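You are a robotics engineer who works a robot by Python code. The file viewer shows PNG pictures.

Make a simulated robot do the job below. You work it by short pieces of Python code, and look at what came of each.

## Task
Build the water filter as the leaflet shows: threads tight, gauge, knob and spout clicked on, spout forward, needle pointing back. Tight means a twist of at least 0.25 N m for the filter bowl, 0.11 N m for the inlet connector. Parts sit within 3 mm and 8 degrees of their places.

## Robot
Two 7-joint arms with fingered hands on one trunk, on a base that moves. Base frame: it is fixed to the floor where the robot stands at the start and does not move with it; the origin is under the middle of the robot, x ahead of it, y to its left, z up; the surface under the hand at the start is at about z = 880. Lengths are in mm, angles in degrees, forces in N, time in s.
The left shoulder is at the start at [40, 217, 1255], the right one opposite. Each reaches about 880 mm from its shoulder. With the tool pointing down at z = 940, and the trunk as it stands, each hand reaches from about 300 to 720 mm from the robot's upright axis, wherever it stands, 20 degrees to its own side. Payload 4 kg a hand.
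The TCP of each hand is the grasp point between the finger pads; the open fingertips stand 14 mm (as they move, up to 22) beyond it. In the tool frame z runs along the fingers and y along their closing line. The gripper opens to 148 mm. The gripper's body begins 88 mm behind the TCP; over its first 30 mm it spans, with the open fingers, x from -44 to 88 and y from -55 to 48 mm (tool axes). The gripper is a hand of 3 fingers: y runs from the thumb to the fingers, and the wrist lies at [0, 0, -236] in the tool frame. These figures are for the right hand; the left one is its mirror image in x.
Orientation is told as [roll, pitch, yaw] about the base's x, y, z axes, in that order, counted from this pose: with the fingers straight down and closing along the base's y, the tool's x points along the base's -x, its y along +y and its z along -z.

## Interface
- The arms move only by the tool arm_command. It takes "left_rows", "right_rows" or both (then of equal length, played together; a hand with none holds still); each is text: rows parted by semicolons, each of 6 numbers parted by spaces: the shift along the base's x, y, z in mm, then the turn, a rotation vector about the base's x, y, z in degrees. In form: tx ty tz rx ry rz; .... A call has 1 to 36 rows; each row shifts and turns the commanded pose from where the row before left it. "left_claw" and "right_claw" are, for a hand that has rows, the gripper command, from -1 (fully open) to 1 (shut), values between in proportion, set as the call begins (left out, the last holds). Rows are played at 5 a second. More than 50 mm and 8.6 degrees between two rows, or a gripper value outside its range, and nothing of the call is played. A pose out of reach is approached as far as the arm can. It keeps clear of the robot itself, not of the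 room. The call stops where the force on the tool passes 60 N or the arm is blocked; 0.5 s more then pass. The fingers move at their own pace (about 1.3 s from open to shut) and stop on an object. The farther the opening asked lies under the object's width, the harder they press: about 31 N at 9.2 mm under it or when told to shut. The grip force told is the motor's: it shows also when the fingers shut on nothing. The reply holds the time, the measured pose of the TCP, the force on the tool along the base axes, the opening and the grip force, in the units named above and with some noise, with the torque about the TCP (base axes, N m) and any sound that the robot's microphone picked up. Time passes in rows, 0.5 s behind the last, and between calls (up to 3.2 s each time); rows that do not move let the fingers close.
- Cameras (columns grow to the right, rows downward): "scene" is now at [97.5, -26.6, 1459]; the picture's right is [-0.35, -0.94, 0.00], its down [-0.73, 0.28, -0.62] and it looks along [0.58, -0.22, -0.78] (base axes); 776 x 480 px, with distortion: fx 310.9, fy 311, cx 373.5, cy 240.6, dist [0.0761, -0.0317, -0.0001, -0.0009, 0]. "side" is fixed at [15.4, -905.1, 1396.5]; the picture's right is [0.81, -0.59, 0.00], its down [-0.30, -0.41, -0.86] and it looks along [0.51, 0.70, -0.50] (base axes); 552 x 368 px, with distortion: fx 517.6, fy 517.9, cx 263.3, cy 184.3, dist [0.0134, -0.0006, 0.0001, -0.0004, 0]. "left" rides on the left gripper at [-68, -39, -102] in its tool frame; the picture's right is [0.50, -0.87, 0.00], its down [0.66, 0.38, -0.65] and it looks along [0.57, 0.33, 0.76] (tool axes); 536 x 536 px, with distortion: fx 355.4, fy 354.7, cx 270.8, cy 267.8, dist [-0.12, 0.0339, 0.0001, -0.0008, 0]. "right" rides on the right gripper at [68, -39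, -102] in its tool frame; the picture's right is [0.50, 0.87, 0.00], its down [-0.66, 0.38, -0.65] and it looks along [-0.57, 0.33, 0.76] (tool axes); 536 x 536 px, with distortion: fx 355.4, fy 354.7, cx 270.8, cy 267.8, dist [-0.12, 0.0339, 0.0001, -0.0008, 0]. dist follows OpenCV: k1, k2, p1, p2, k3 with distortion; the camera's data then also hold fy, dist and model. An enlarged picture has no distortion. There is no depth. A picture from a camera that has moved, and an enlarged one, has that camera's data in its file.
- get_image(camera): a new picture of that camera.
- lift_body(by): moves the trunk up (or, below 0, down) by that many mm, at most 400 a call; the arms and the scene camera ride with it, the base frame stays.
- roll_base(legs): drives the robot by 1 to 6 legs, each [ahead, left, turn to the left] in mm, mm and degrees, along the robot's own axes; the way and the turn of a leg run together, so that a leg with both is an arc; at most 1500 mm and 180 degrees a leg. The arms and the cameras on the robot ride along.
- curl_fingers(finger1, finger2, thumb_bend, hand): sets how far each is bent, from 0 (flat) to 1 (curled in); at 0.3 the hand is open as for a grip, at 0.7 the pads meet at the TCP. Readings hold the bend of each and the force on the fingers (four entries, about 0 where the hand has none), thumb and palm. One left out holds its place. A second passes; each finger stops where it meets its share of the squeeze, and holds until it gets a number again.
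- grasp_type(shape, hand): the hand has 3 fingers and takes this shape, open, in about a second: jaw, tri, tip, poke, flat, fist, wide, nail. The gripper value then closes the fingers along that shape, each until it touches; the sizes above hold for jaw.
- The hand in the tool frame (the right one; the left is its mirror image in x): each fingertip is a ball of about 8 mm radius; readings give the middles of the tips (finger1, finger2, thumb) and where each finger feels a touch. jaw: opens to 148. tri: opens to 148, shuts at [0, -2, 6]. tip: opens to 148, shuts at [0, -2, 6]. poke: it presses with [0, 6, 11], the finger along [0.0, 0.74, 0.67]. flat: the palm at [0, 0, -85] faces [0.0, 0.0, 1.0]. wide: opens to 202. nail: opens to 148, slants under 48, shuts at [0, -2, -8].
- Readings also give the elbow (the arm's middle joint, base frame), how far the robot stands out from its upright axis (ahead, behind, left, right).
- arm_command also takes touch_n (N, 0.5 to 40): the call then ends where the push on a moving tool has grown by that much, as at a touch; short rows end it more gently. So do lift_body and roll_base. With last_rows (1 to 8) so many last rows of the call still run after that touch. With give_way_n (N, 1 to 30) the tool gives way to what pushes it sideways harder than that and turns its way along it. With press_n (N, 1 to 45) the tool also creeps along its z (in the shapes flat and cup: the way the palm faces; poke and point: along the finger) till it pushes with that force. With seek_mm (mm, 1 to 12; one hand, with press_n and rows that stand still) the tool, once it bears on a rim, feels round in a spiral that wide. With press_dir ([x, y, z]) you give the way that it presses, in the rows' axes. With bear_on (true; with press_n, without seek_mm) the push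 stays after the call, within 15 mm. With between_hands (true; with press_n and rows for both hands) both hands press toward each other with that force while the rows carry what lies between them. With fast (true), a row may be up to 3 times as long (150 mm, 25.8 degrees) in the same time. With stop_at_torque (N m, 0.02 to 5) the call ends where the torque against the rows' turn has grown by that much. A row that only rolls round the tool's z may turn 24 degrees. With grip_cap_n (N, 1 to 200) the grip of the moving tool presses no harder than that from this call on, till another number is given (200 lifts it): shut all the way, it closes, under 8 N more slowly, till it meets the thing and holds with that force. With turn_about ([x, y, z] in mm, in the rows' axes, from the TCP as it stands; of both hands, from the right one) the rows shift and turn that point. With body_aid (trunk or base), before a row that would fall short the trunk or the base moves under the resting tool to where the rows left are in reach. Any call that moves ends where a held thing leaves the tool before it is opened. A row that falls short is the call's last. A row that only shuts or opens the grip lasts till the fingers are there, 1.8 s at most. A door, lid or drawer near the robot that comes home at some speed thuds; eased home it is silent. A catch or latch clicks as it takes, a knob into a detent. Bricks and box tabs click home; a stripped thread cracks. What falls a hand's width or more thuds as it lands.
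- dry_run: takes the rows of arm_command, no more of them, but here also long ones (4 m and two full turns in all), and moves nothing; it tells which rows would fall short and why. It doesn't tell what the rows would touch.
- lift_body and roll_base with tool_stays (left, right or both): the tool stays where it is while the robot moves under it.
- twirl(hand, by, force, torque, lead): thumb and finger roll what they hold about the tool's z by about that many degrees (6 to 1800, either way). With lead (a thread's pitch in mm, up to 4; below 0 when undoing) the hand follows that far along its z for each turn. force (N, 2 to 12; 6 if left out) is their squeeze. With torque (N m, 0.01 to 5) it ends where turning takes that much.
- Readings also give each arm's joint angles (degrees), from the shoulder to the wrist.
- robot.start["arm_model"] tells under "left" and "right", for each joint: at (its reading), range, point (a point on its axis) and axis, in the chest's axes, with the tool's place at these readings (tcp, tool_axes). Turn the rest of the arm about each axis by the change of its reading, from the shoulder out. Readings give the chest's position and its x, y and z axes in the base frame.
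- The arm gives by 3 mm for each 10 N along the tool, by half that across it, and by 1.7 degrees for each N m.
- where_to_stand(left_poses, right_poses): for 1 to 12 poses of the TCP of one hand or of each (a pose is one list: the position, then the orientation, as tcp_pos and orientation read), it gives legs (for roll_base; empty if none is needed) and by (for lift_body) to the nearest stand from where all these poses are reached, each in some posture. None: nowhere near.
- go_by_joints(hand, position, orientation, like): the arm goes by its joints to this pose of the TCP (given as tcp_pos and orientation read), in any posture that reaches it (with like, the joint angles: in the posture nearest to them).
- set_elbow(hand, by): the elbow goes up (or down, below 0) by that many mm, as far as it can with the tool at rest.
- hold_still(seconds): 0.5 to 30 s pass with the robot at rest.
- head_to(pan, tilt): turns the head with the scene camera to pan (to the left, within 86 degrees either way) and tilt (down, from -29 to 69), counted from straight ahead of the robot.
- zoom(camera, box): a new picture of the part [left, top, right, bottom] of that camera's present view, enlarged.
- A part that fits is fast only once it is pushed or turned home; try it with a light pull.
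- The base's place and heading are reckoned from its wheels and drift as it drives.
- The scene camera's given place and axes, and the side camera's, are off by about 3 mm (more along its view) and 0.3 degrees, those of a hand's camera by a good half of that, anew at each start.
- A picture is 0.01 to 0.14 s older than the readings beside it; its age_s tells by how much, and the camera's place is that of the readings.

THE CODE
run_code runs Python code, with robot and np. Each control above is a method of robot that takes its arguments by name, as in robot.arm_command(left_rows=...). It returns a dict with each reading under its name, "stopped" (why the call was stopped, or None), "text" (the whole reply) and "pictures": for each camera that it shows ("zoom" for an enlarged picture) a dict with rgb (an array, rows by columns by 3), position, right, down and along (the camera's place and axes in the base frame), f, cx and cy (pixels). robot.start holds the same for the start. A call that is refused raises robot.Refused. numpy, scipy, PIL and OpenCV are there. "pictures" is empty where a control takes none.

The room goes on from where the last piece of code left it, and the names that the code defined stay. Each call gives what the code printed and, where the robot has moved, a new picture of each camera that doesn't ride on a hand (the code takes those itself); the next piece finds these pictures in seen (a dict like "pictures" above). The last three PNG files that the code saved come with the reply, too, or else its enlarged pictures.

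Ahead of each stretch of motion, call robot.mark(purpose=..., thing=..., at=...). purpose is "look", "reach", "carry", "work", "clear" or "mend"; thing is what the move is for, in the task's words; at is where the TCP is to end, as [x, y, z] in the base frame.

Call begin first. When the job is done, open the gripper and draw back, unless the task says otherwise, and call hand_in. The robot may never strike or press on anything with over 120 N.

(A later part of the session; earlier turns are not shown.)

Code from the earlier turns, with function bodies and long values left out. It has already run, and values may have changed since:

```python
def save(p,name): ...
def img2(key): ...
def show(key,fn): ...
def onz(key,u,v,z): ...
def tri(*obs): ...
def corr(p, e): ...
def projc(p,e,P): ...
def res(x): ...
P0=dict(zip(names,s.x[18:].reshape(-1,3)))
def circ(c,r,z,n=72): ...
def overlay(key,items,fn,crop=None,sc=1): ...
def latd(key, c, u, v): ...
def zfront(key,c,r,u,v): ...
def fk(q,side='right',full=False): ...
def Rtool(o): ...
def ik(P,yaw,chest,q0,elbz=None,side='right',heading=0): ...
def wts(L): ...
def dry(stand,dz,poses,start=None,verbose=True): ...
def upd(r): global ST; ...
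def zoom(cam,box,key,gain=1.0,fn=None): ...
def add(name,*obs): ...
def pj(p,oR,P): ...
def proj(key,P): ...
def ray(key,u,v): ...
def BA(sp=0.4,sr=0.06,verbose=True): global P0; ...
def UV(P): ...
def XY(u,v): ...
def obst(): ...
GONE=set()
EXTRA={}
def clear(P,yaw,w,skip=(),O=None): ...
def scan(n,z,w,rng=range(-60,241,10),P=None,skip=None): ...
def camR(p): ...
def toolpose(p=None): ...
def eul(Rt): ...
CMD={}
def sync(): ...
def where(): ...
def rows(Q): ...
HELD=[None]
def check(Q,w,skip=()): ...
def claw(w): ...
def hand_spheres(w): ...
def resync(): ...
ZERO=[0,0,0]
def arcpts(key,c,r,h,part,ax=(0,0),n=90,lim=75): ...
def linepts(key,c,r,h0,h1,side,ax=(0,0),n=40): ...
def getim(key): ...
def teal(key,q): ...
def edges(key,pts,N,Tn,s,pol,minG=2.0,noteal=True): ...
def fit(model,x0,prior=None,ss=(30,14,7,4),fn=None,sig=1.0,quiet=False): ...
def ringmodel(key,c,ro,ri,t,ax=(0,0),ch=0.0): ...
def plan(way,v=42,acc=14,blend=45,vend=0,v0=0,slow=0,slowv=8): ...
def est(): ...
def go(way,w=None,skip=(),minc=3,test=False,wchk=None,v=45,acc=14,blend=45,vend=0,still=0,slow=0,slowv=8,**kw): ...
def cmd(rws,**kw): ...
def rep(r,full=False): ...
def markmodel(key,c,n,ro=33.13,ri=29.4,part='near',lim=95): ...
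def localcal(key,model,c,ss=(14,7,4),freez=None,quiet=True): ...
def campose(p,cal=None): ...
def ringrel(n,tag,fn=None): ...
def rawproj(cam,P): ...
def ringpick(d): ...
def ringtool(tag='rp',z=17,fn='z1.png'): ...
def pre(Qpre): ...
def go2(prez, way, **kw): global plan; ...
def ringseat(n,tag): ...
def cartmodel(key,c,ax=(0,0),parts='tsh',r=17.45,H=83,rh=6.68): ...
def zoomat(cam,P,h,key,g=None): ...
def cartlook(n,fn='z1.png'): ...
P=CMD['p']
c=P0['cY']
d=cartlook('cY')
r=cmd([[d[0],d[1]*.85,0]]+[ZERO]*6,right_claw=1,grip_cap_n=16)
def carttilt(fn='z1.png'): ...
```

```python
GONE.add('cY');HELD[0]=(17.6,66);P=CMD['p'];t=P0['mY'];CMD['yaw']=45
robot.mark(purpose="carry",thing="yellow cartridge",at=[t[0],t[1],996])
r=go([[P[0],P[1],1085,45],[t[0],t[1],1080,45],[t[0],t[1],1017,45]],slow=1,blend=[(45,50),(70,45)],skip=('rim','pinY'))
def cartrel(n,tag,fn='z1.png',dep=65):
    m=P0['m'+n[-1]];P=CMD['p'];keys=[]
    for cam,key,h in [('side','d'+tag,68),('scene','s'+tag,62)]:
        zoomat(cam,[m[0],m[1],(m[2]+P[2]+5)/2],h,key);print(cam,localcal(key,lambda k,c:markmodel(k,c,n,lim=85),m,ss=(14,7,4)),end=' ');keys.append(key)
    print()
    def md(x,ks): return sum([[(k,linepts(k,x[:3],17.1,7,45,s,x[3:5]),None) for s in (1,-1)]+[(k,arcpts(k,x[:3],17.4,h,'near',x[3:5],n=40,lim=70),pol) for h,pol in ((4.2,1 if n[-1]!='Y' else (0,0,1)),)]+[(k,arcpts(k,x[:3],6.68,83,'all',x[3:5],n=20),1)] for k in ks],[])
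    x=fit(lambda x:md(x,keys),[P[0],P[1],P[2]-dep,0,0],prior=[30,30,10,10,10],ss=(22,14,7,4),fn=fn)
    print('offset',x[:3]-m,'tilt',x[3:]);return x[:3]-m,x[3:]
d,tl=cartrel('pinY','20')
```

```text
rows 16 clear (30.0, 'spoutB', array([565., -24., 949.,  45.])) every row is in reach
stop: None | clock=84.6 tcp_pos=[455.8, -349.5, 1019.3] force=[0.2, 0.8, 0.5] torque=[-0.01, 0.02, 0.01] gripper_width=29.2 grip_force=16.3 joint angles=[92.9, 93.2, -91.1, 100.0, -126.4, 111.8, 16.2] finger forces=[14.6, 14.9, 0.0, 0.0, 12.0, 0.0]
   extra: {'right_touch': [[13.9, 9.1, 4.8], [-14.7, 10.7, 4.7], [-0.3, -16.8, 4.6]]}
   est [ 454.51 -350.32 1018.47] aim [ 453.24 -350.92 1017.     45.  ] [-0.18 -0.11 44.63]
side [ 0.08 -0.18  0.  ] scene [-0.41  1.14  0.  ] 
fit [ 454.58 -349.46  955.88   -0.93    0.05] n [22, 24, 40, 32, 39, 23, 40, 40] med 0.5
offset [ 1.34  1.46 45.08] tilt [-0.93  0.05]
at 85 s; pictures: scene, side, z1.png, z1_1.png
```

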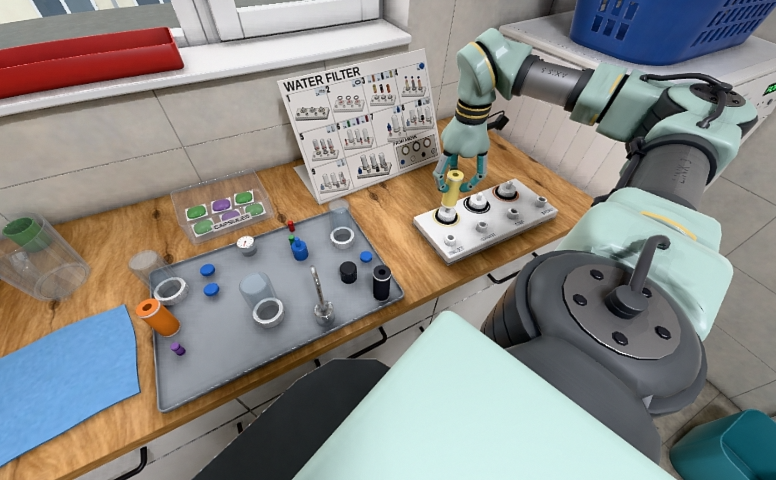

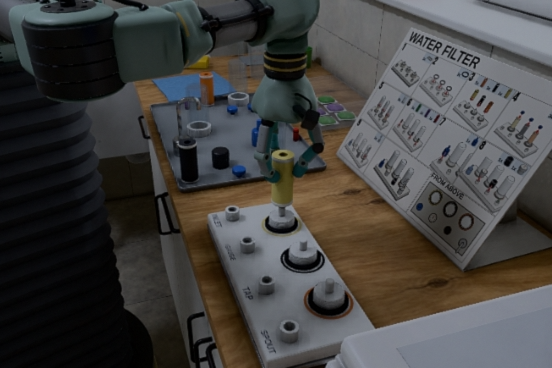

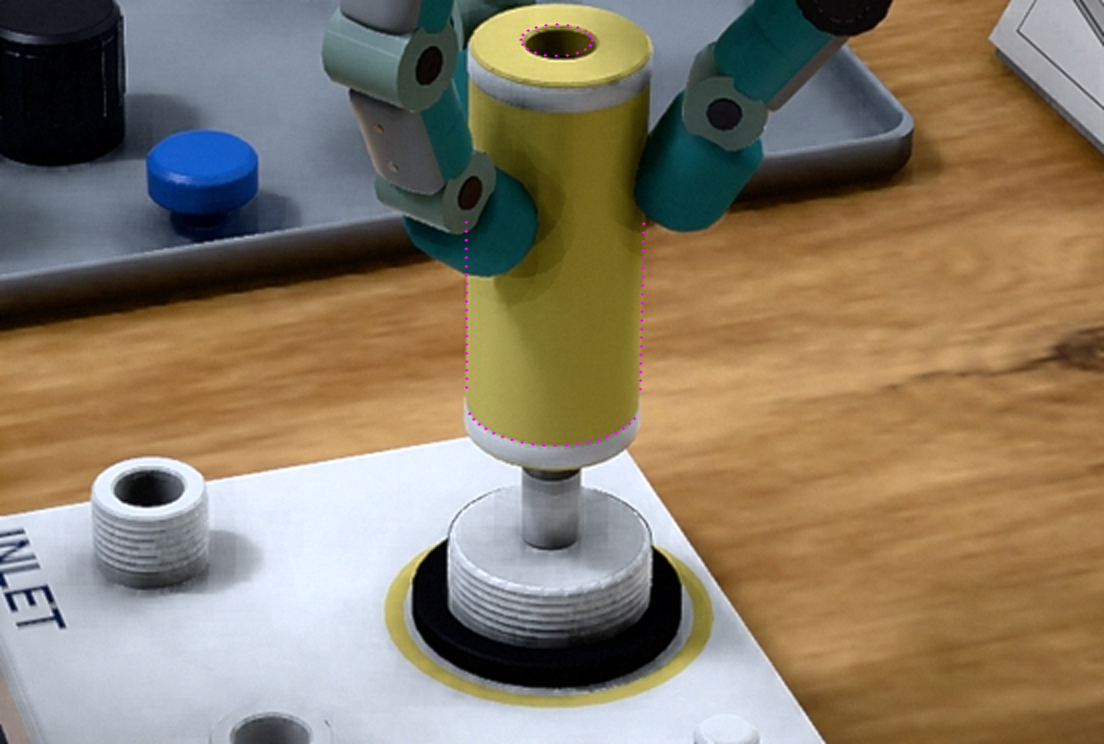

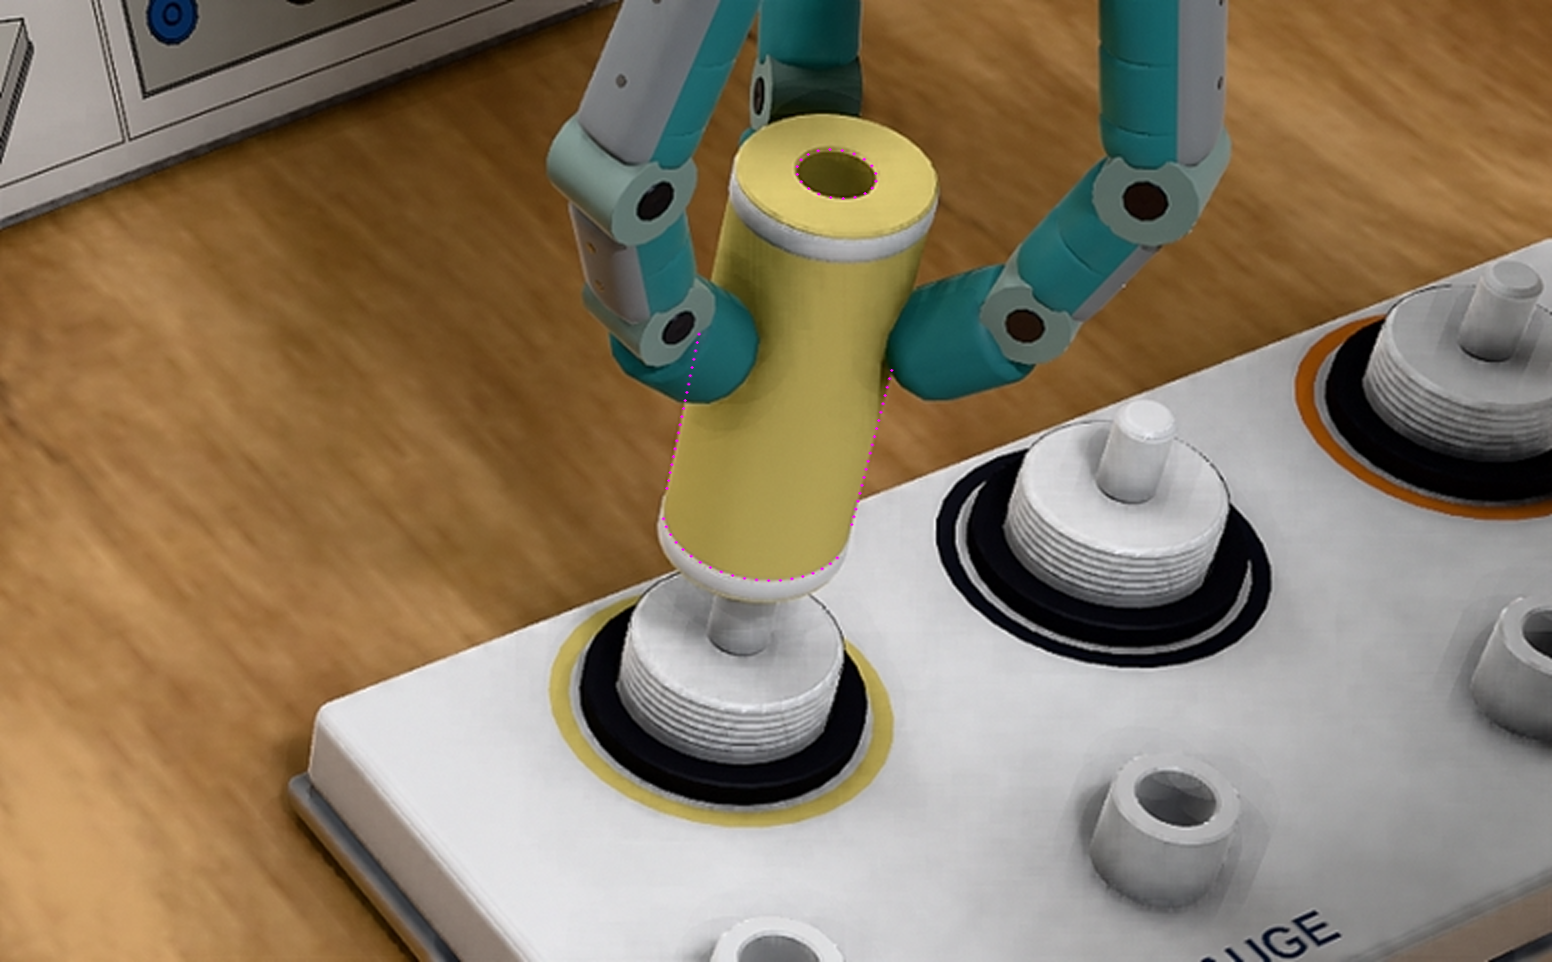

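```python
def cartmd(x,ks,n,H=82):
    return sum([[(k,linepts(k,x[:3],17.1,7,45,s,x[3:5]),None) for s in (1,-1)]+[(k,arcpts(k,x[:3],17.4,4.2,'near',x[3:5],n=40,lim=70),1 if n[-1]=='K' else (0,0.3,1))]+[(k,arcpts(k,x[:3],6.68,H,'all',x[3:5],n=20),1)] for k in ks],[])
x=fit(lambda x:cartmd(x,['d20','s20'],'Y',x[5]),[454.5,-349.5,955.9,0,0,83],ss=(10,7,4));HC=x[5]
d=x[:3]-P0['mY'];print(d)
r=cmd([[-d[0]*.5,-d[1]*.5,-2],[-d[0]*.5,-d[1]*.5,-2.5],[0,0,-2],[0,0,-2],[0,0,-2]]+[[0,0,-3.5]]*3+[[0,0,-1.5]]*5,touch_n=5)
def cartrel(n,tag,fn='z1.png',dep=63.5):
    m=P0['m'+n[-1]];P=CMD['p'];keys=[]
    for cam,key,h in [('side','d'+tag,72),('scene','s'+tag,62)]:
        zoomat(cam,[m[0],m[1],(m[2]+P[2]+12)/2],h,key);print(cam,localcal(key,lambda k,c:markmodel(k,c,n,lim=85),m,ss=(14,7,4)),end=' ');keys.append(key)
    print()
    x=fit(lambda x:cartmd(x,keys,n,HC),[P[0],P[1],P[2]-dep,0,0],prior=[30,30,10,10,10],ss=(22,14,7,4),fn=fn)
    print('offset',x[:3]-m,'tilt',x[3:]);return x[:3]-m,x[3:]
d,tl=cartrel('pinY','21')
```

```text
fit [ 454.41 -349.16  955.98   -0.19    0.45   82.02] n [21, 25, 40, 40, 40, 22, 40, 40] med 0.33
[ 1.17  1.76 45.18]
stop: stopped in row 13 (right hand): the force on the tool changed by as much as was asked; the commanded pose now lies on the row's line, as far along as the tool got | clock=87.8 tcp_pos=[453.8, -351.2, 994.9] force=[-1.0, -0.5, 0.9] torque=[-0.01, 0.02, 0.01] gripper_width=29.5 grip_force=15.9 joint angles=[90.4, 93.4, -93.2, 100.0, -123.9, 105.4, 19.2] finger forces=[15.5, 16.0, 0.0, 0.1, 12.3, 0.1]
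   extra: {'right_touch': [[14.2, 8.5, 5.6], [-15.4, 9.9, 4.7], [-0.1, -16.2, 4.7]], 'stopped in row 13 (right hand)': "the force on the tool changed by as much as was asked; the commanded pose now lies on the row's line, as far along as the tool got"}
   at [ 453.28 -351.49  994.55] [-0.08 -0.04 44.71]
side [ 0.11 -0.17  0.  ] scene [-0.36  1.05  0.  ] 
fit [ 453.15 -350.18  931.74   -0.02    0.14] n [40, 17, 40, 40, 38, 20, 40, 40] med 0.4
offset [-0.09  0.74 20.94] tilt [-0.02  0.14]
at 88 s; pictures: scene, side, z1.png, z1_1.png
```

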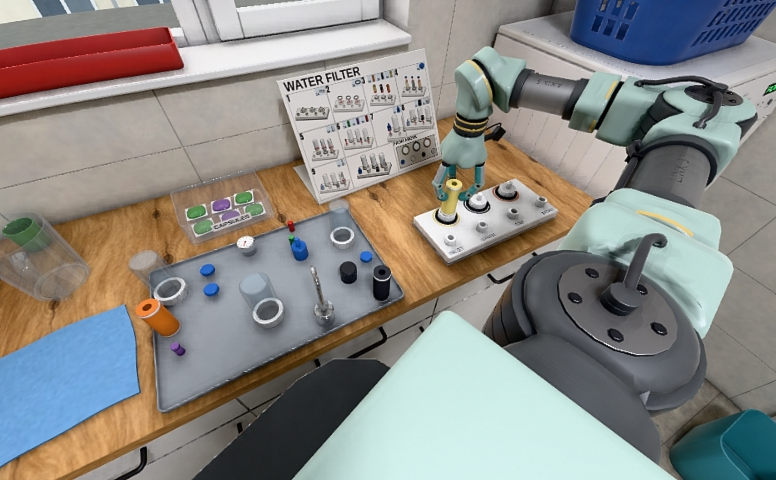

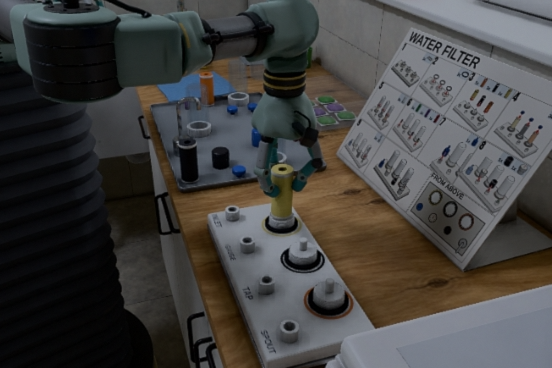

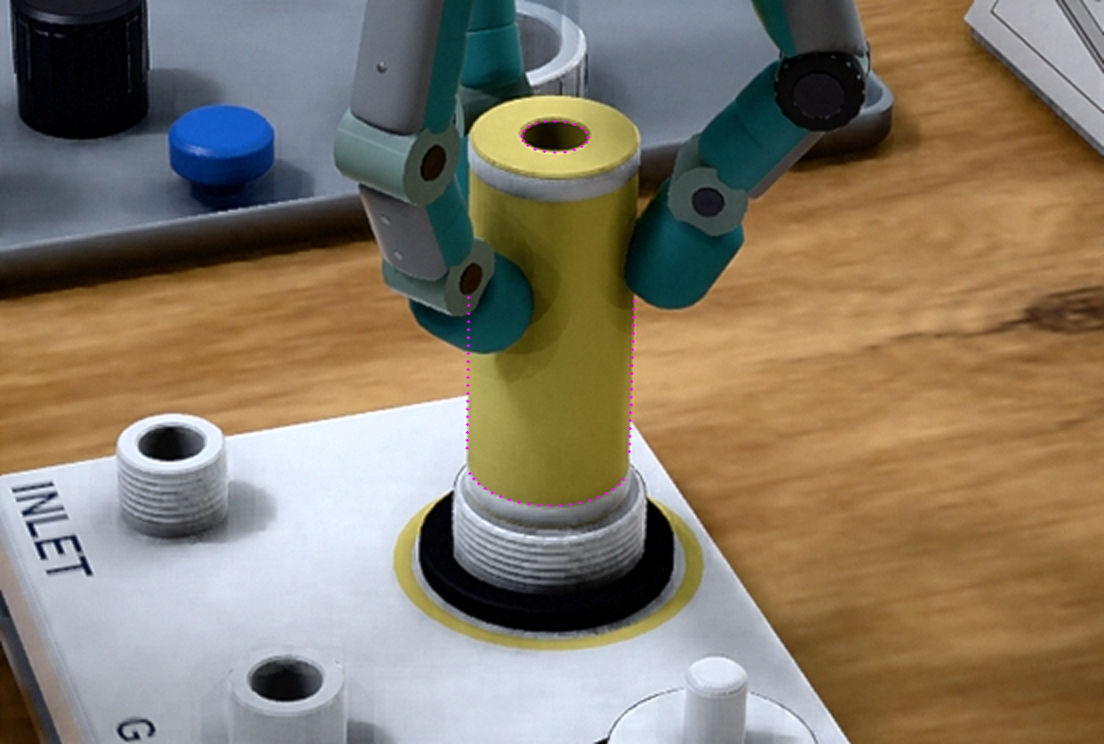

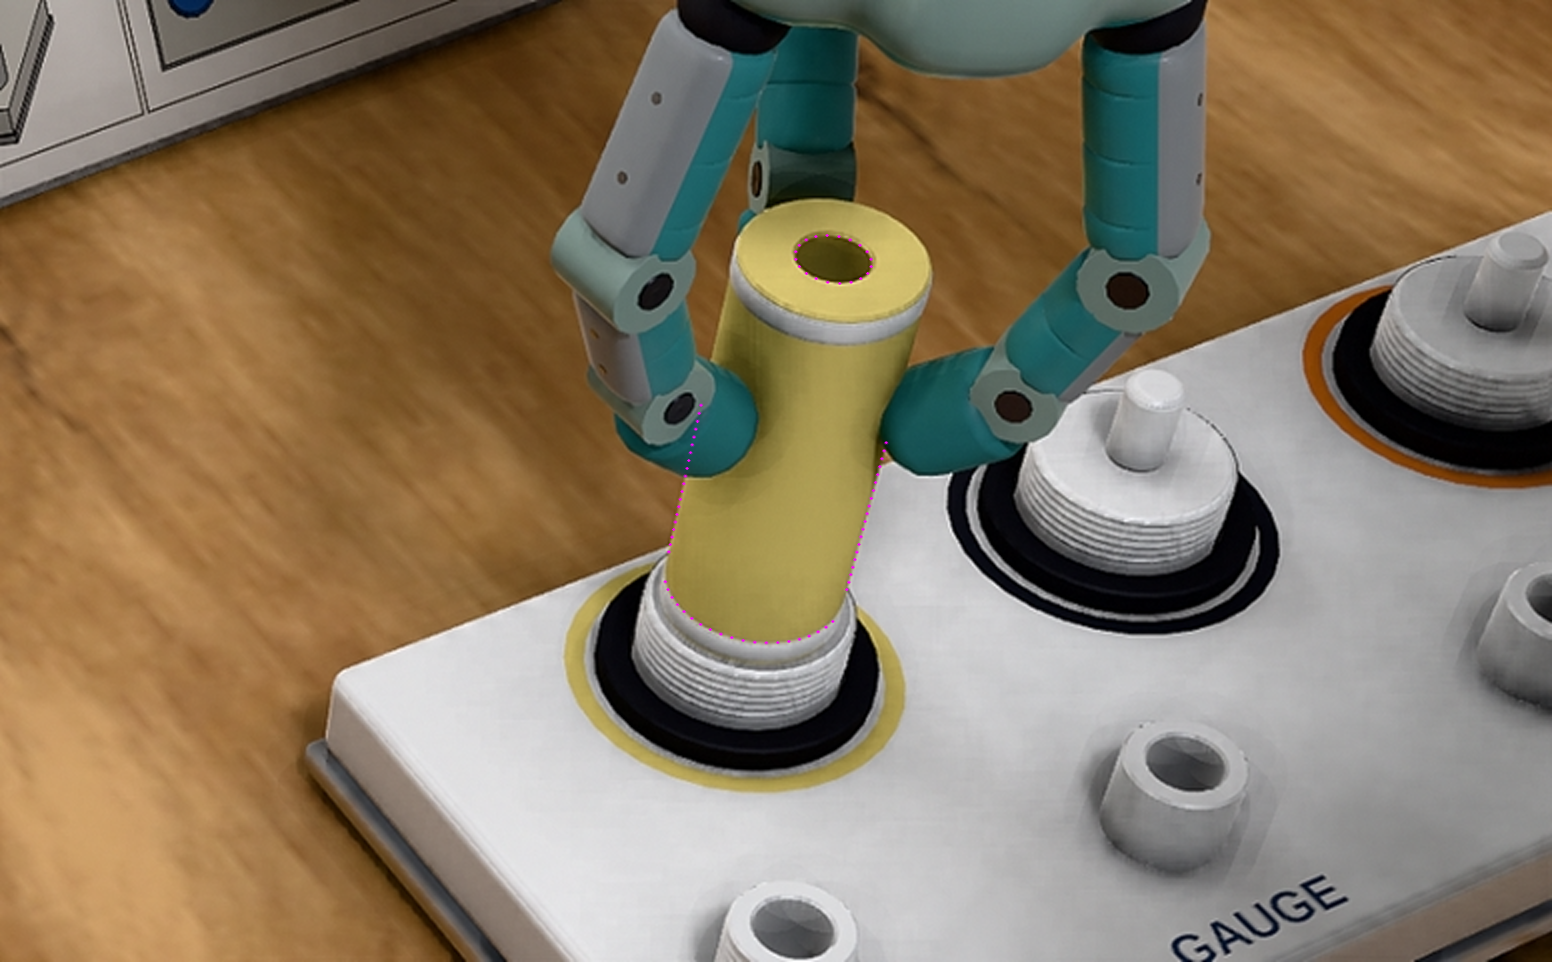

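```python
HELD[0]=None;EXTRA['Ycart']=[(P0['mY'],17.6,1014)]
P=CMD['p'];CMD['yaw']=45;c=P0['cK']
robot.mark(purpose="reach",thing="black cartridge",at=[c[0],c[1],950])
r=go2([0,0],[[P[0],P[1],1060,45],[c[0],c[1],1050,45],[c[0],c[1],950,45]],blend=[(35,60),(70,50)],skip=('cK',),w=60)
d=cartlook('cK')
```

```text
rows 15 clear (11.4, 'Ycart', array([ 453., -351.,  995.,   45.])) every row is in reach
stop: None | clock=92.8 tcp_pos=[424.1, -88.4, 948.7] force=[0.8, -0.1, -0.4] torque=[0.03, -0.01, -0.02] gripper_width=60.7 grip_force=0.0 joint angles=[77.3, 74.5, -90.9, 140.3, -134.1, 101.5, 80.8] finger forces=[0.0, 0.0, 0.0, 0.0, 0.0, 0.0]
   est [425.17 -89.01 949.23] aim [425.79 -89.07 950.    45.  ] [-0.23 -0.12 44.72]
fit [426.35 -88.2  884.15] n [56, 30, 40, 40] med 0.34
rel [  0.73   1.36 -64.83]
at 93 s; pictures: scene, side, z1.png
```

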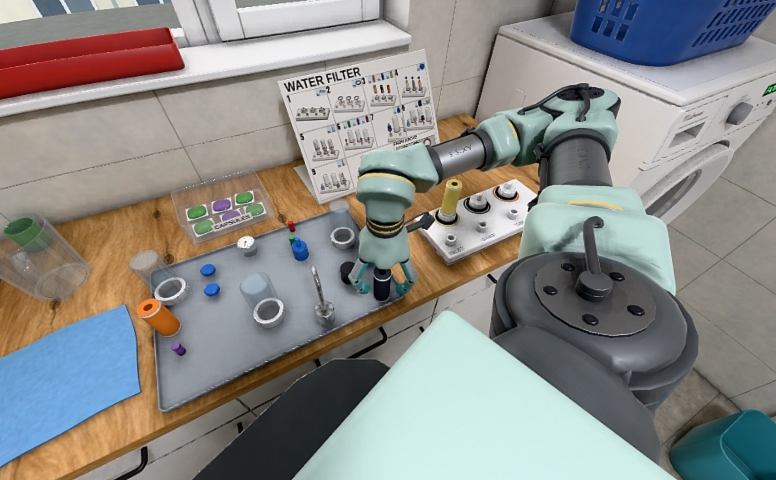

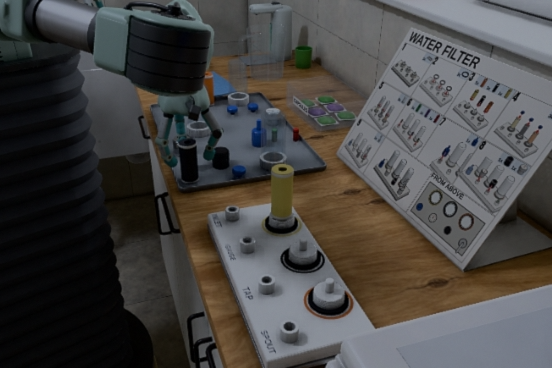

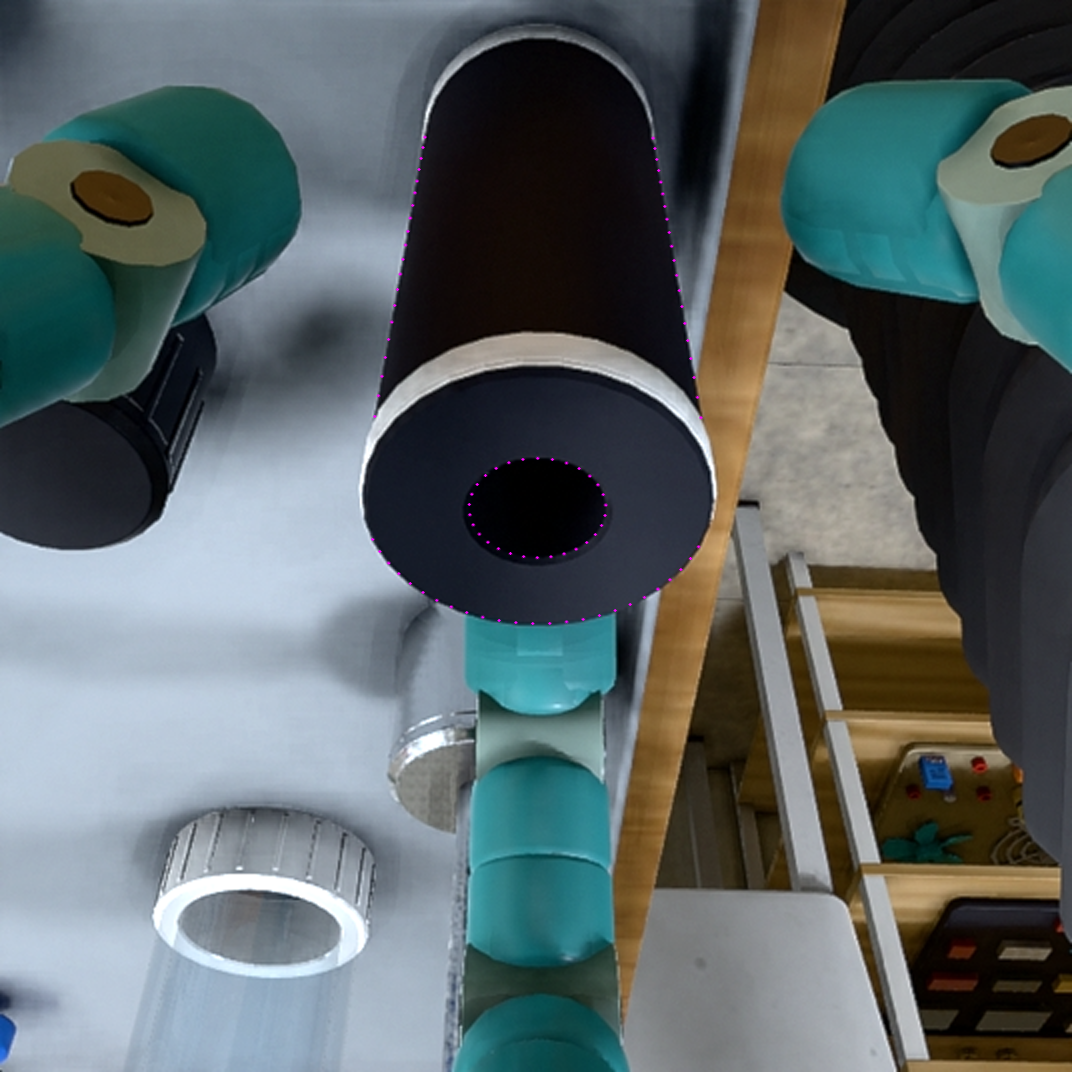

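```python
r=cmd([[d[0]*.5,d[1]*.5,0]]+[ZERO]*5,right_claw=1,grip_cap_n=16)
assert 26<r['right_gripper_width']<33 and r['right_grip_force']>10
GONE.add('cK');HELD[0]=(17.6,66);P=CMD['p'];t=P0['mK'];CMD['yaw']=45
robot.mark(purpose="carry",thing="black cartridge",at=[t[0],t[1],996])
r=go([[P[0],P[1],1100,45],[t[0],t[1],1105,45],[t[0],t[1],1016,45]],slow=1,blend=[(90,90),(50,60)],skip=('rim','pinK'),minc=8)
d,tl=cartrel('pinK','22',dep=64.5)
```

```text
stop: None | clock=95.6 tcp_pos=[425.9, -87.8, 948.2] force=[0.5, -0.5, -0.3] torque=[0.02, 0.0, 0.01] gripper_width=31.3 grip_force=10.9 joint angles=[77.2, 74.2, -90.9, 140.1, -134.1, 101.5, 80.9] finger forces=[10.0, 9.2, 0.0, 0.0, 9.7, 0.0]
   extra: {'right_mean force': [0.17, 0.37, 0.22], 'right_touch': [[15.4, 7.0, 6.3], [-14.5, 8.0, 4.8], [0.9, -17.7, 5.1]]}
   at [425.66 -87.95 947.82] [-0.18 -0.05 44.69]
rows 17 clear (23.6, 'held-Ycart', array([ 424., -339., 1104.,   45.])) every row is in reach
stop: None | clock=100.3 tcp_pos=[425.1, -439.7, 1016.6] force=[0.2, 0.2, -0.7] torque=[0.03, 0.04, 0.02] gripper_width=31.9 grip_force=11.6 joint angles=[87.4, 95.7, -85.7, 83.7, -126.3, 111.6, -2.5] finger forces=[9.8, 8.2, 0.0, 0.1, 9.8, 0.0]
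   extra: {'right_touch': [[15.5, 7.0, 6.5], [-14.3, 9.4, 5.4], [1.2, -18.1, 5.5]]}
   est [ 424.17 -440.21 1016.71] aim [ 423.6  -440.92 1016.     45.  ] [-0.11 -0.01 44.82]
side [ 0.13 -0.19  0.  ] scene [-0.62  1.51  0.  ] 
fit [ 425.95 -440.9   955.36    0.03    0.4 ] n [40, 22, 40, 40, 40, 28, 40, 40] med 0.43
offset [ 2.35  0.02 44.56] tilt [0.03 0.4 ]
at 100 s; pictures: scene, side, z1.png, z1_1.png
```

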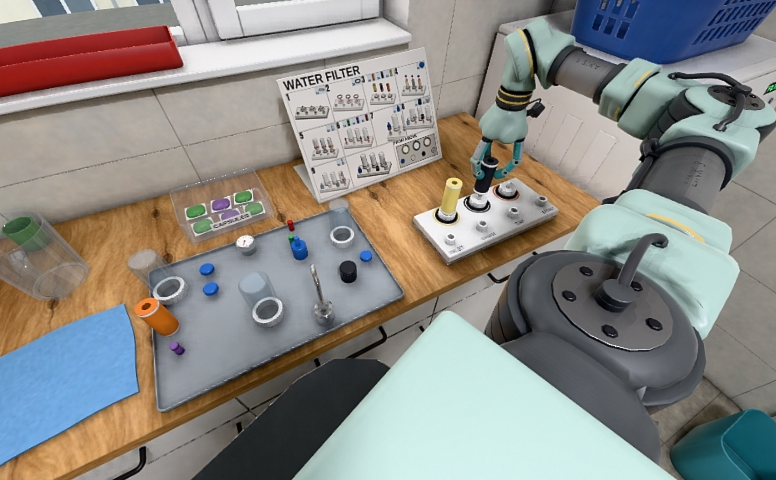

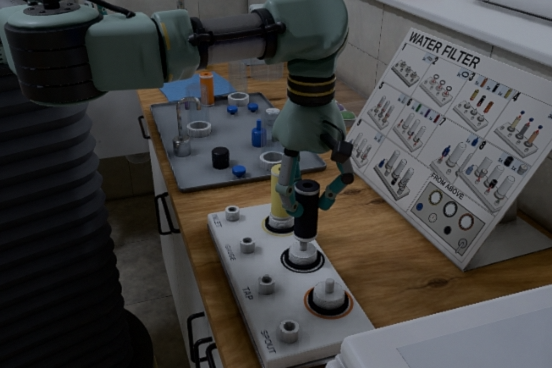

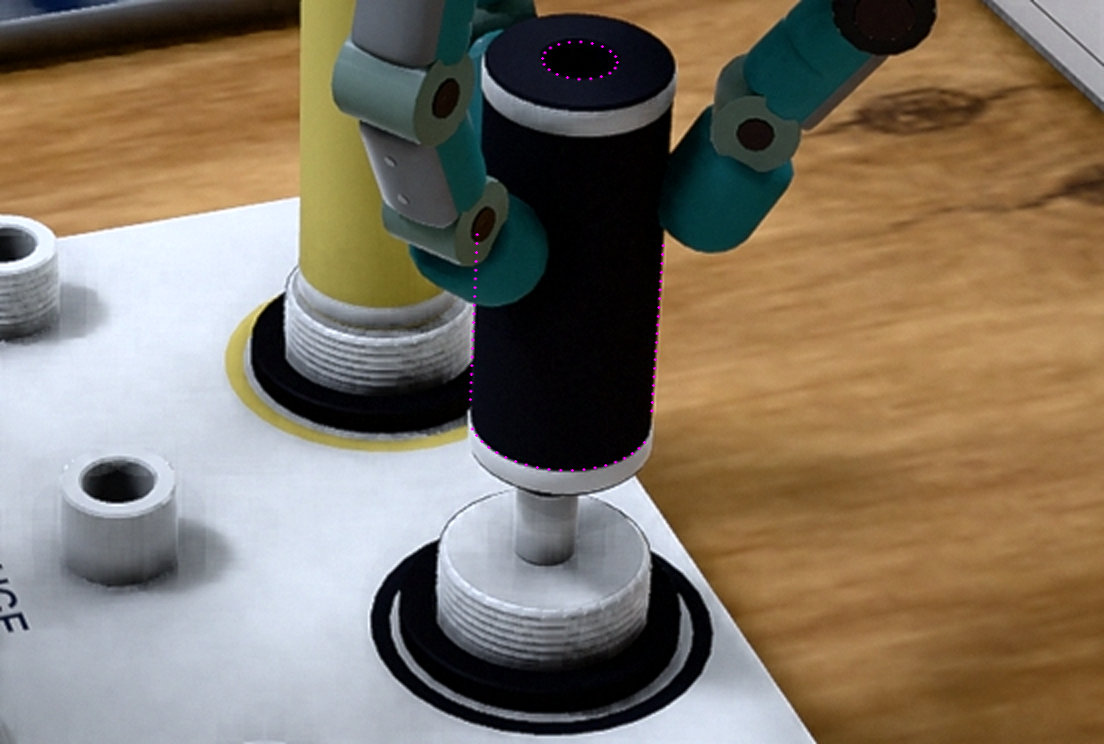

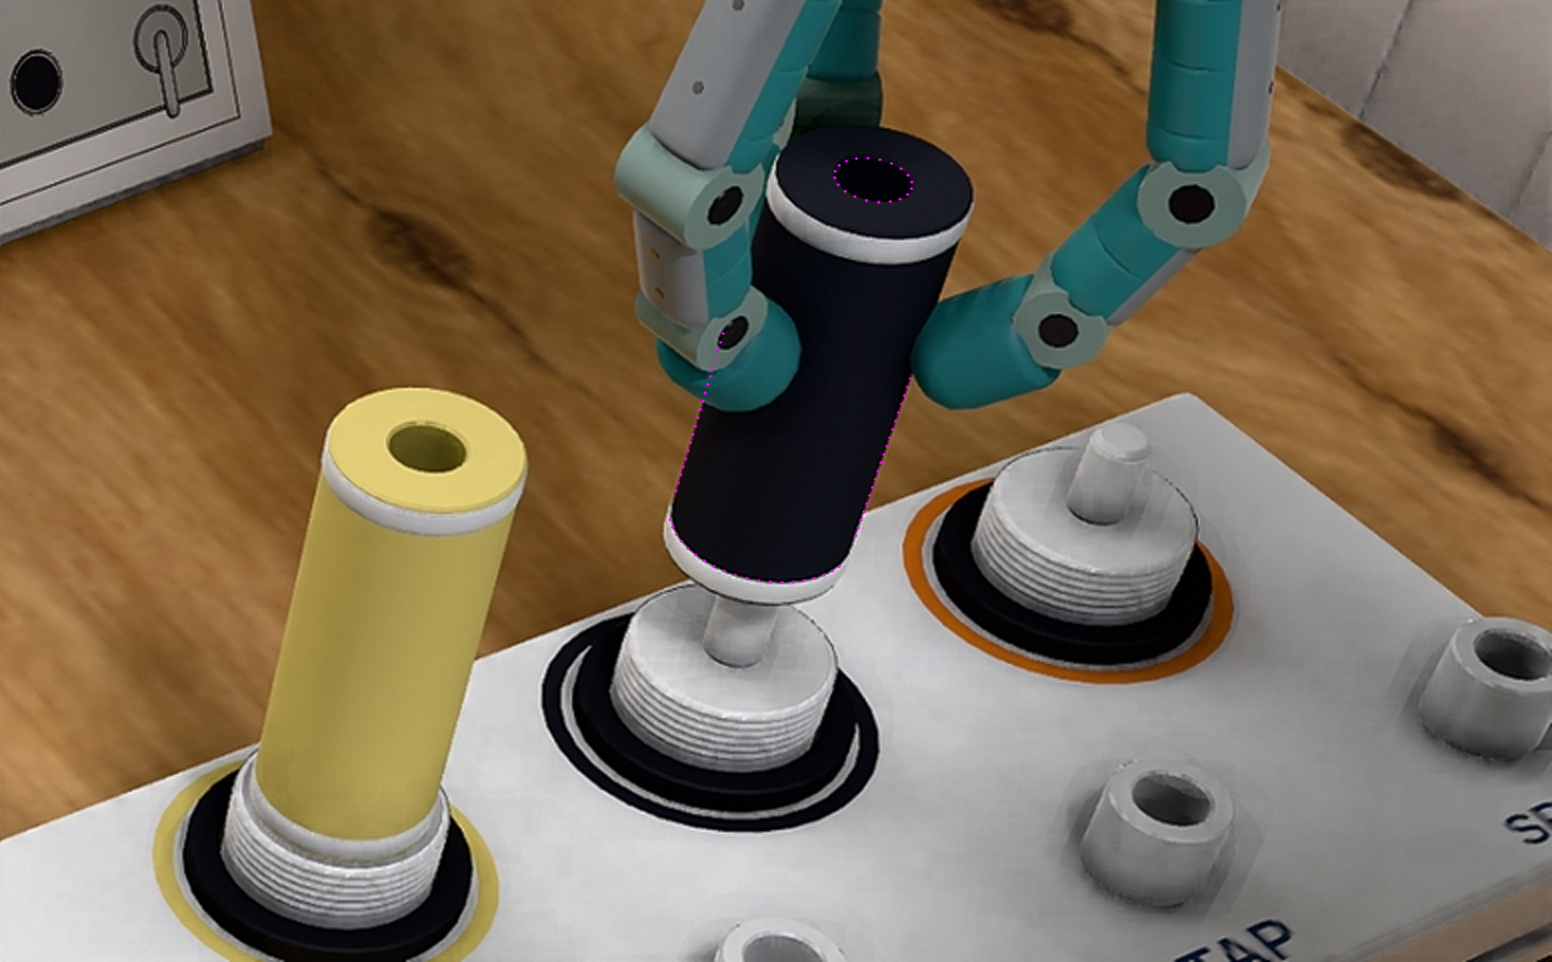

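```python
def cartdown(d):
    return cmd([[-d[0]*.5,-d[1]*.5,-2],[-d[0]*.5,-d[1]*.5,-2.5],[0,0,-2],[0,0,-2],[0,0,-2]]+[[0,0,-(d[2]-21-13.5)/3]]*3+[[0,0,-1.5]]*5,touch_n=5)
r=cartdown(d)
d,tl=cartrel('pinK','23',dep=62)
```

```text
stop: stopped in row 13 (right hand): the force on the tool changed by as much as was asked; the commanded pose now lies on the row's line, as far along as the tool got | clock=103.5 tcp_pos=[421.4, -441.6, 993.1] force=[1.2, 0.8, 0.2] torque=[0.01, -0.03, -0.02] gripper_width=32.9 grip_force=15.2 joint angles=[85.6, 96.3, -88.8, 84.0, -122.2, 104.8, 0.5] finger forces=[13.0, 12.1, 0.0, 0.0, 13.4, 0.0]
   extra: {'right_touch': [[13.9, 7.5, 5.5], [-14.4, 8.2, 5.0], [0.9, -17.8, 5.2]], 'stopped in row 13 (right hand)': "the force on the tool changed by as much as was asked; the commanded pose now lies on the row's line, as far along as the tool got"}
   at [ 421.14 -441.61  993.15] [-0.17 -0.1  44.68]
side [ 0.11 -0.22  0.  ] scene [-0.59  1.42  0.  ] 
fit [ 422.94 -441.15  932.04    0.67   -0.13] n [40, 24, 40, 40, 39, 28, 40, 40] med 0.49
offset [-0.66 -0.23 21.24] tilt [ 0.67 -0.13]
at 104 s; pictures: scene, side, z1.png, z1_1.png
```

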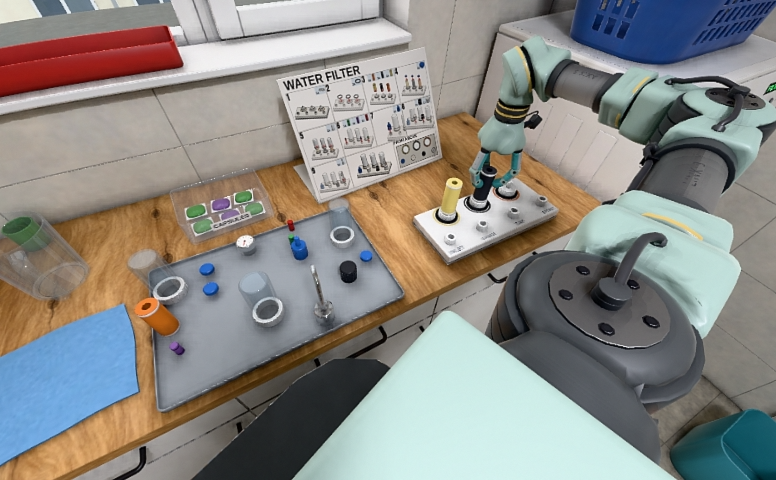

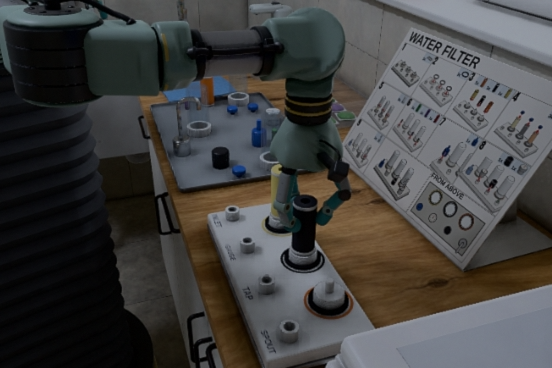

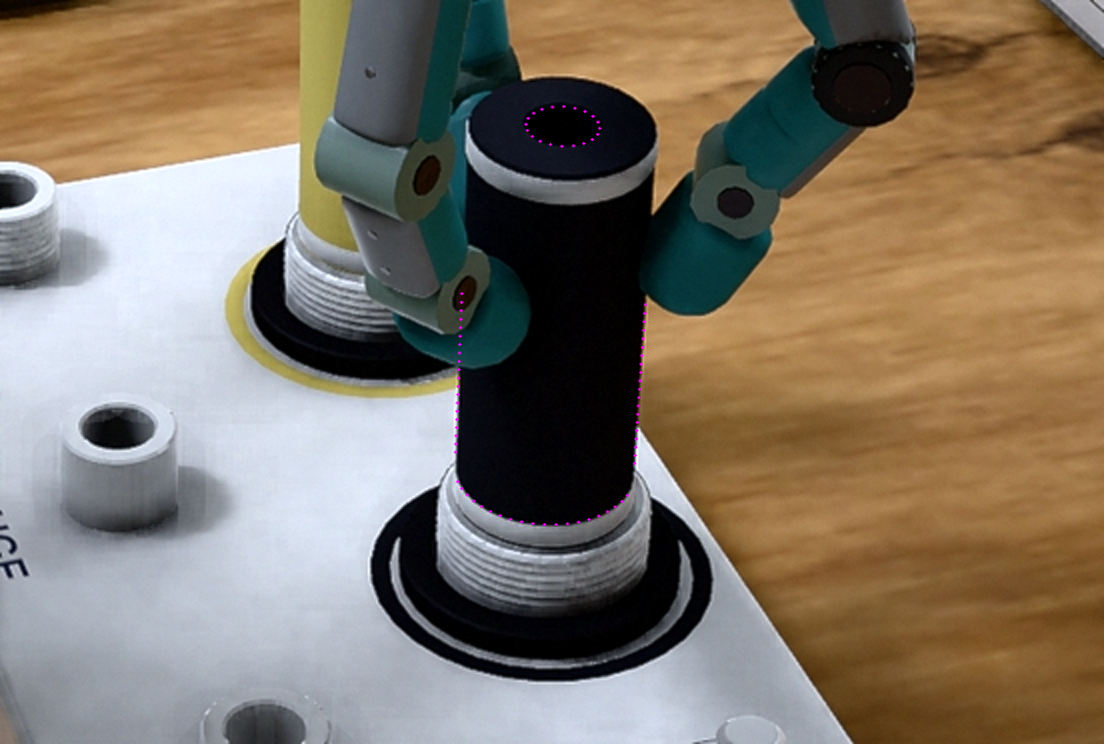

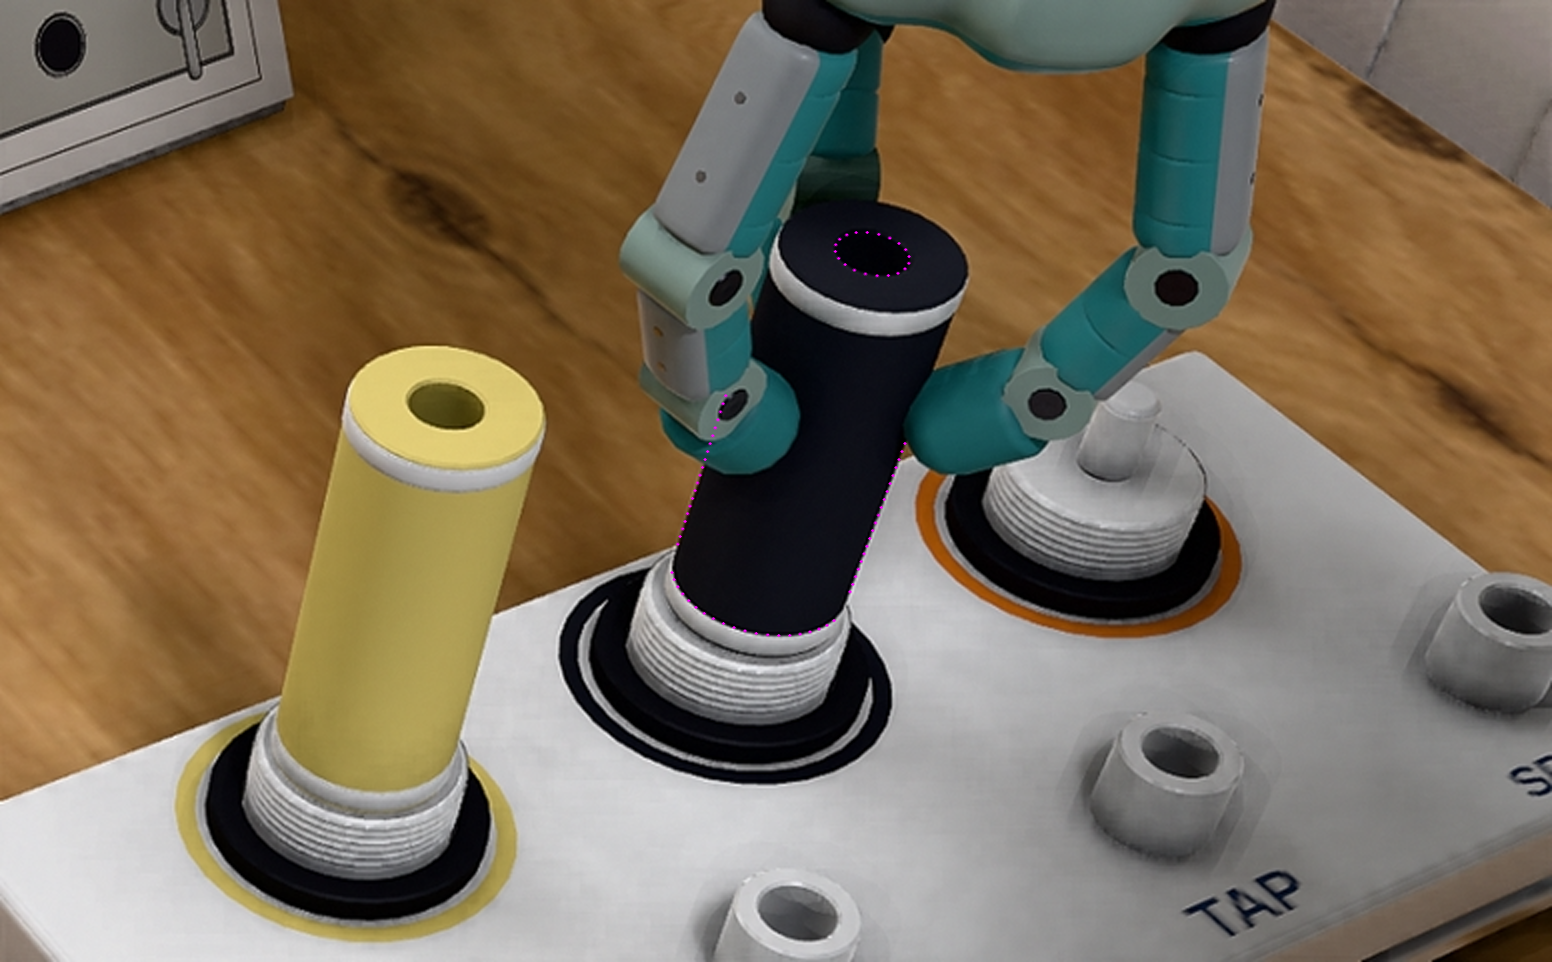

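```python
HELD[0]=None;EXTRA['Kcart']=[(P0['mK'],17.6,1014)]
P=CMD['p'];CMD['yaw']=45;c=P0['cO']
robot.mark(purpose="reach",thing="orange cartridge",at=[c[0],c[1],950])
r=go2([0,0],[[P[0],P[1],1068,45],[c[0],c[1],1052,122],[c[0],c[1],950,122]],blend=[(35,50),(60,45)],skip=('cO',),w=58)
d=cartlook('cO')
```

```text
rows 25 clear (9.7, 'Kcart', array([ 421., -442.,  993.,   45.])) every row is in reach
stop: None | clock=110.5 tcp_pos=[663.2, 242.8, 949.6] force=[0.0, 0.5, -0.2] torque=[-0.02, -0.01, 0.02] gripper_width=58.2 grip_force=0.0 joint angles=[81.9, 7.7, -86.7, 74.9, -133.6, 109.2, 0.8] finger forces=[0.0, 0.0, 0.0, 0.1, 0.1, 0.0]
   est [662.56 242.79 950.13] aim [662.43 242.01 950.   122.  ] [ -0.08  -0.2  121.66]
fit [661.35 244.68 885.26] n [60, 32, 40, 40] med 0.46
rel [ -0.71   1.12 -65.53]
at 110 s; pictures: scene, side, z1.png
```

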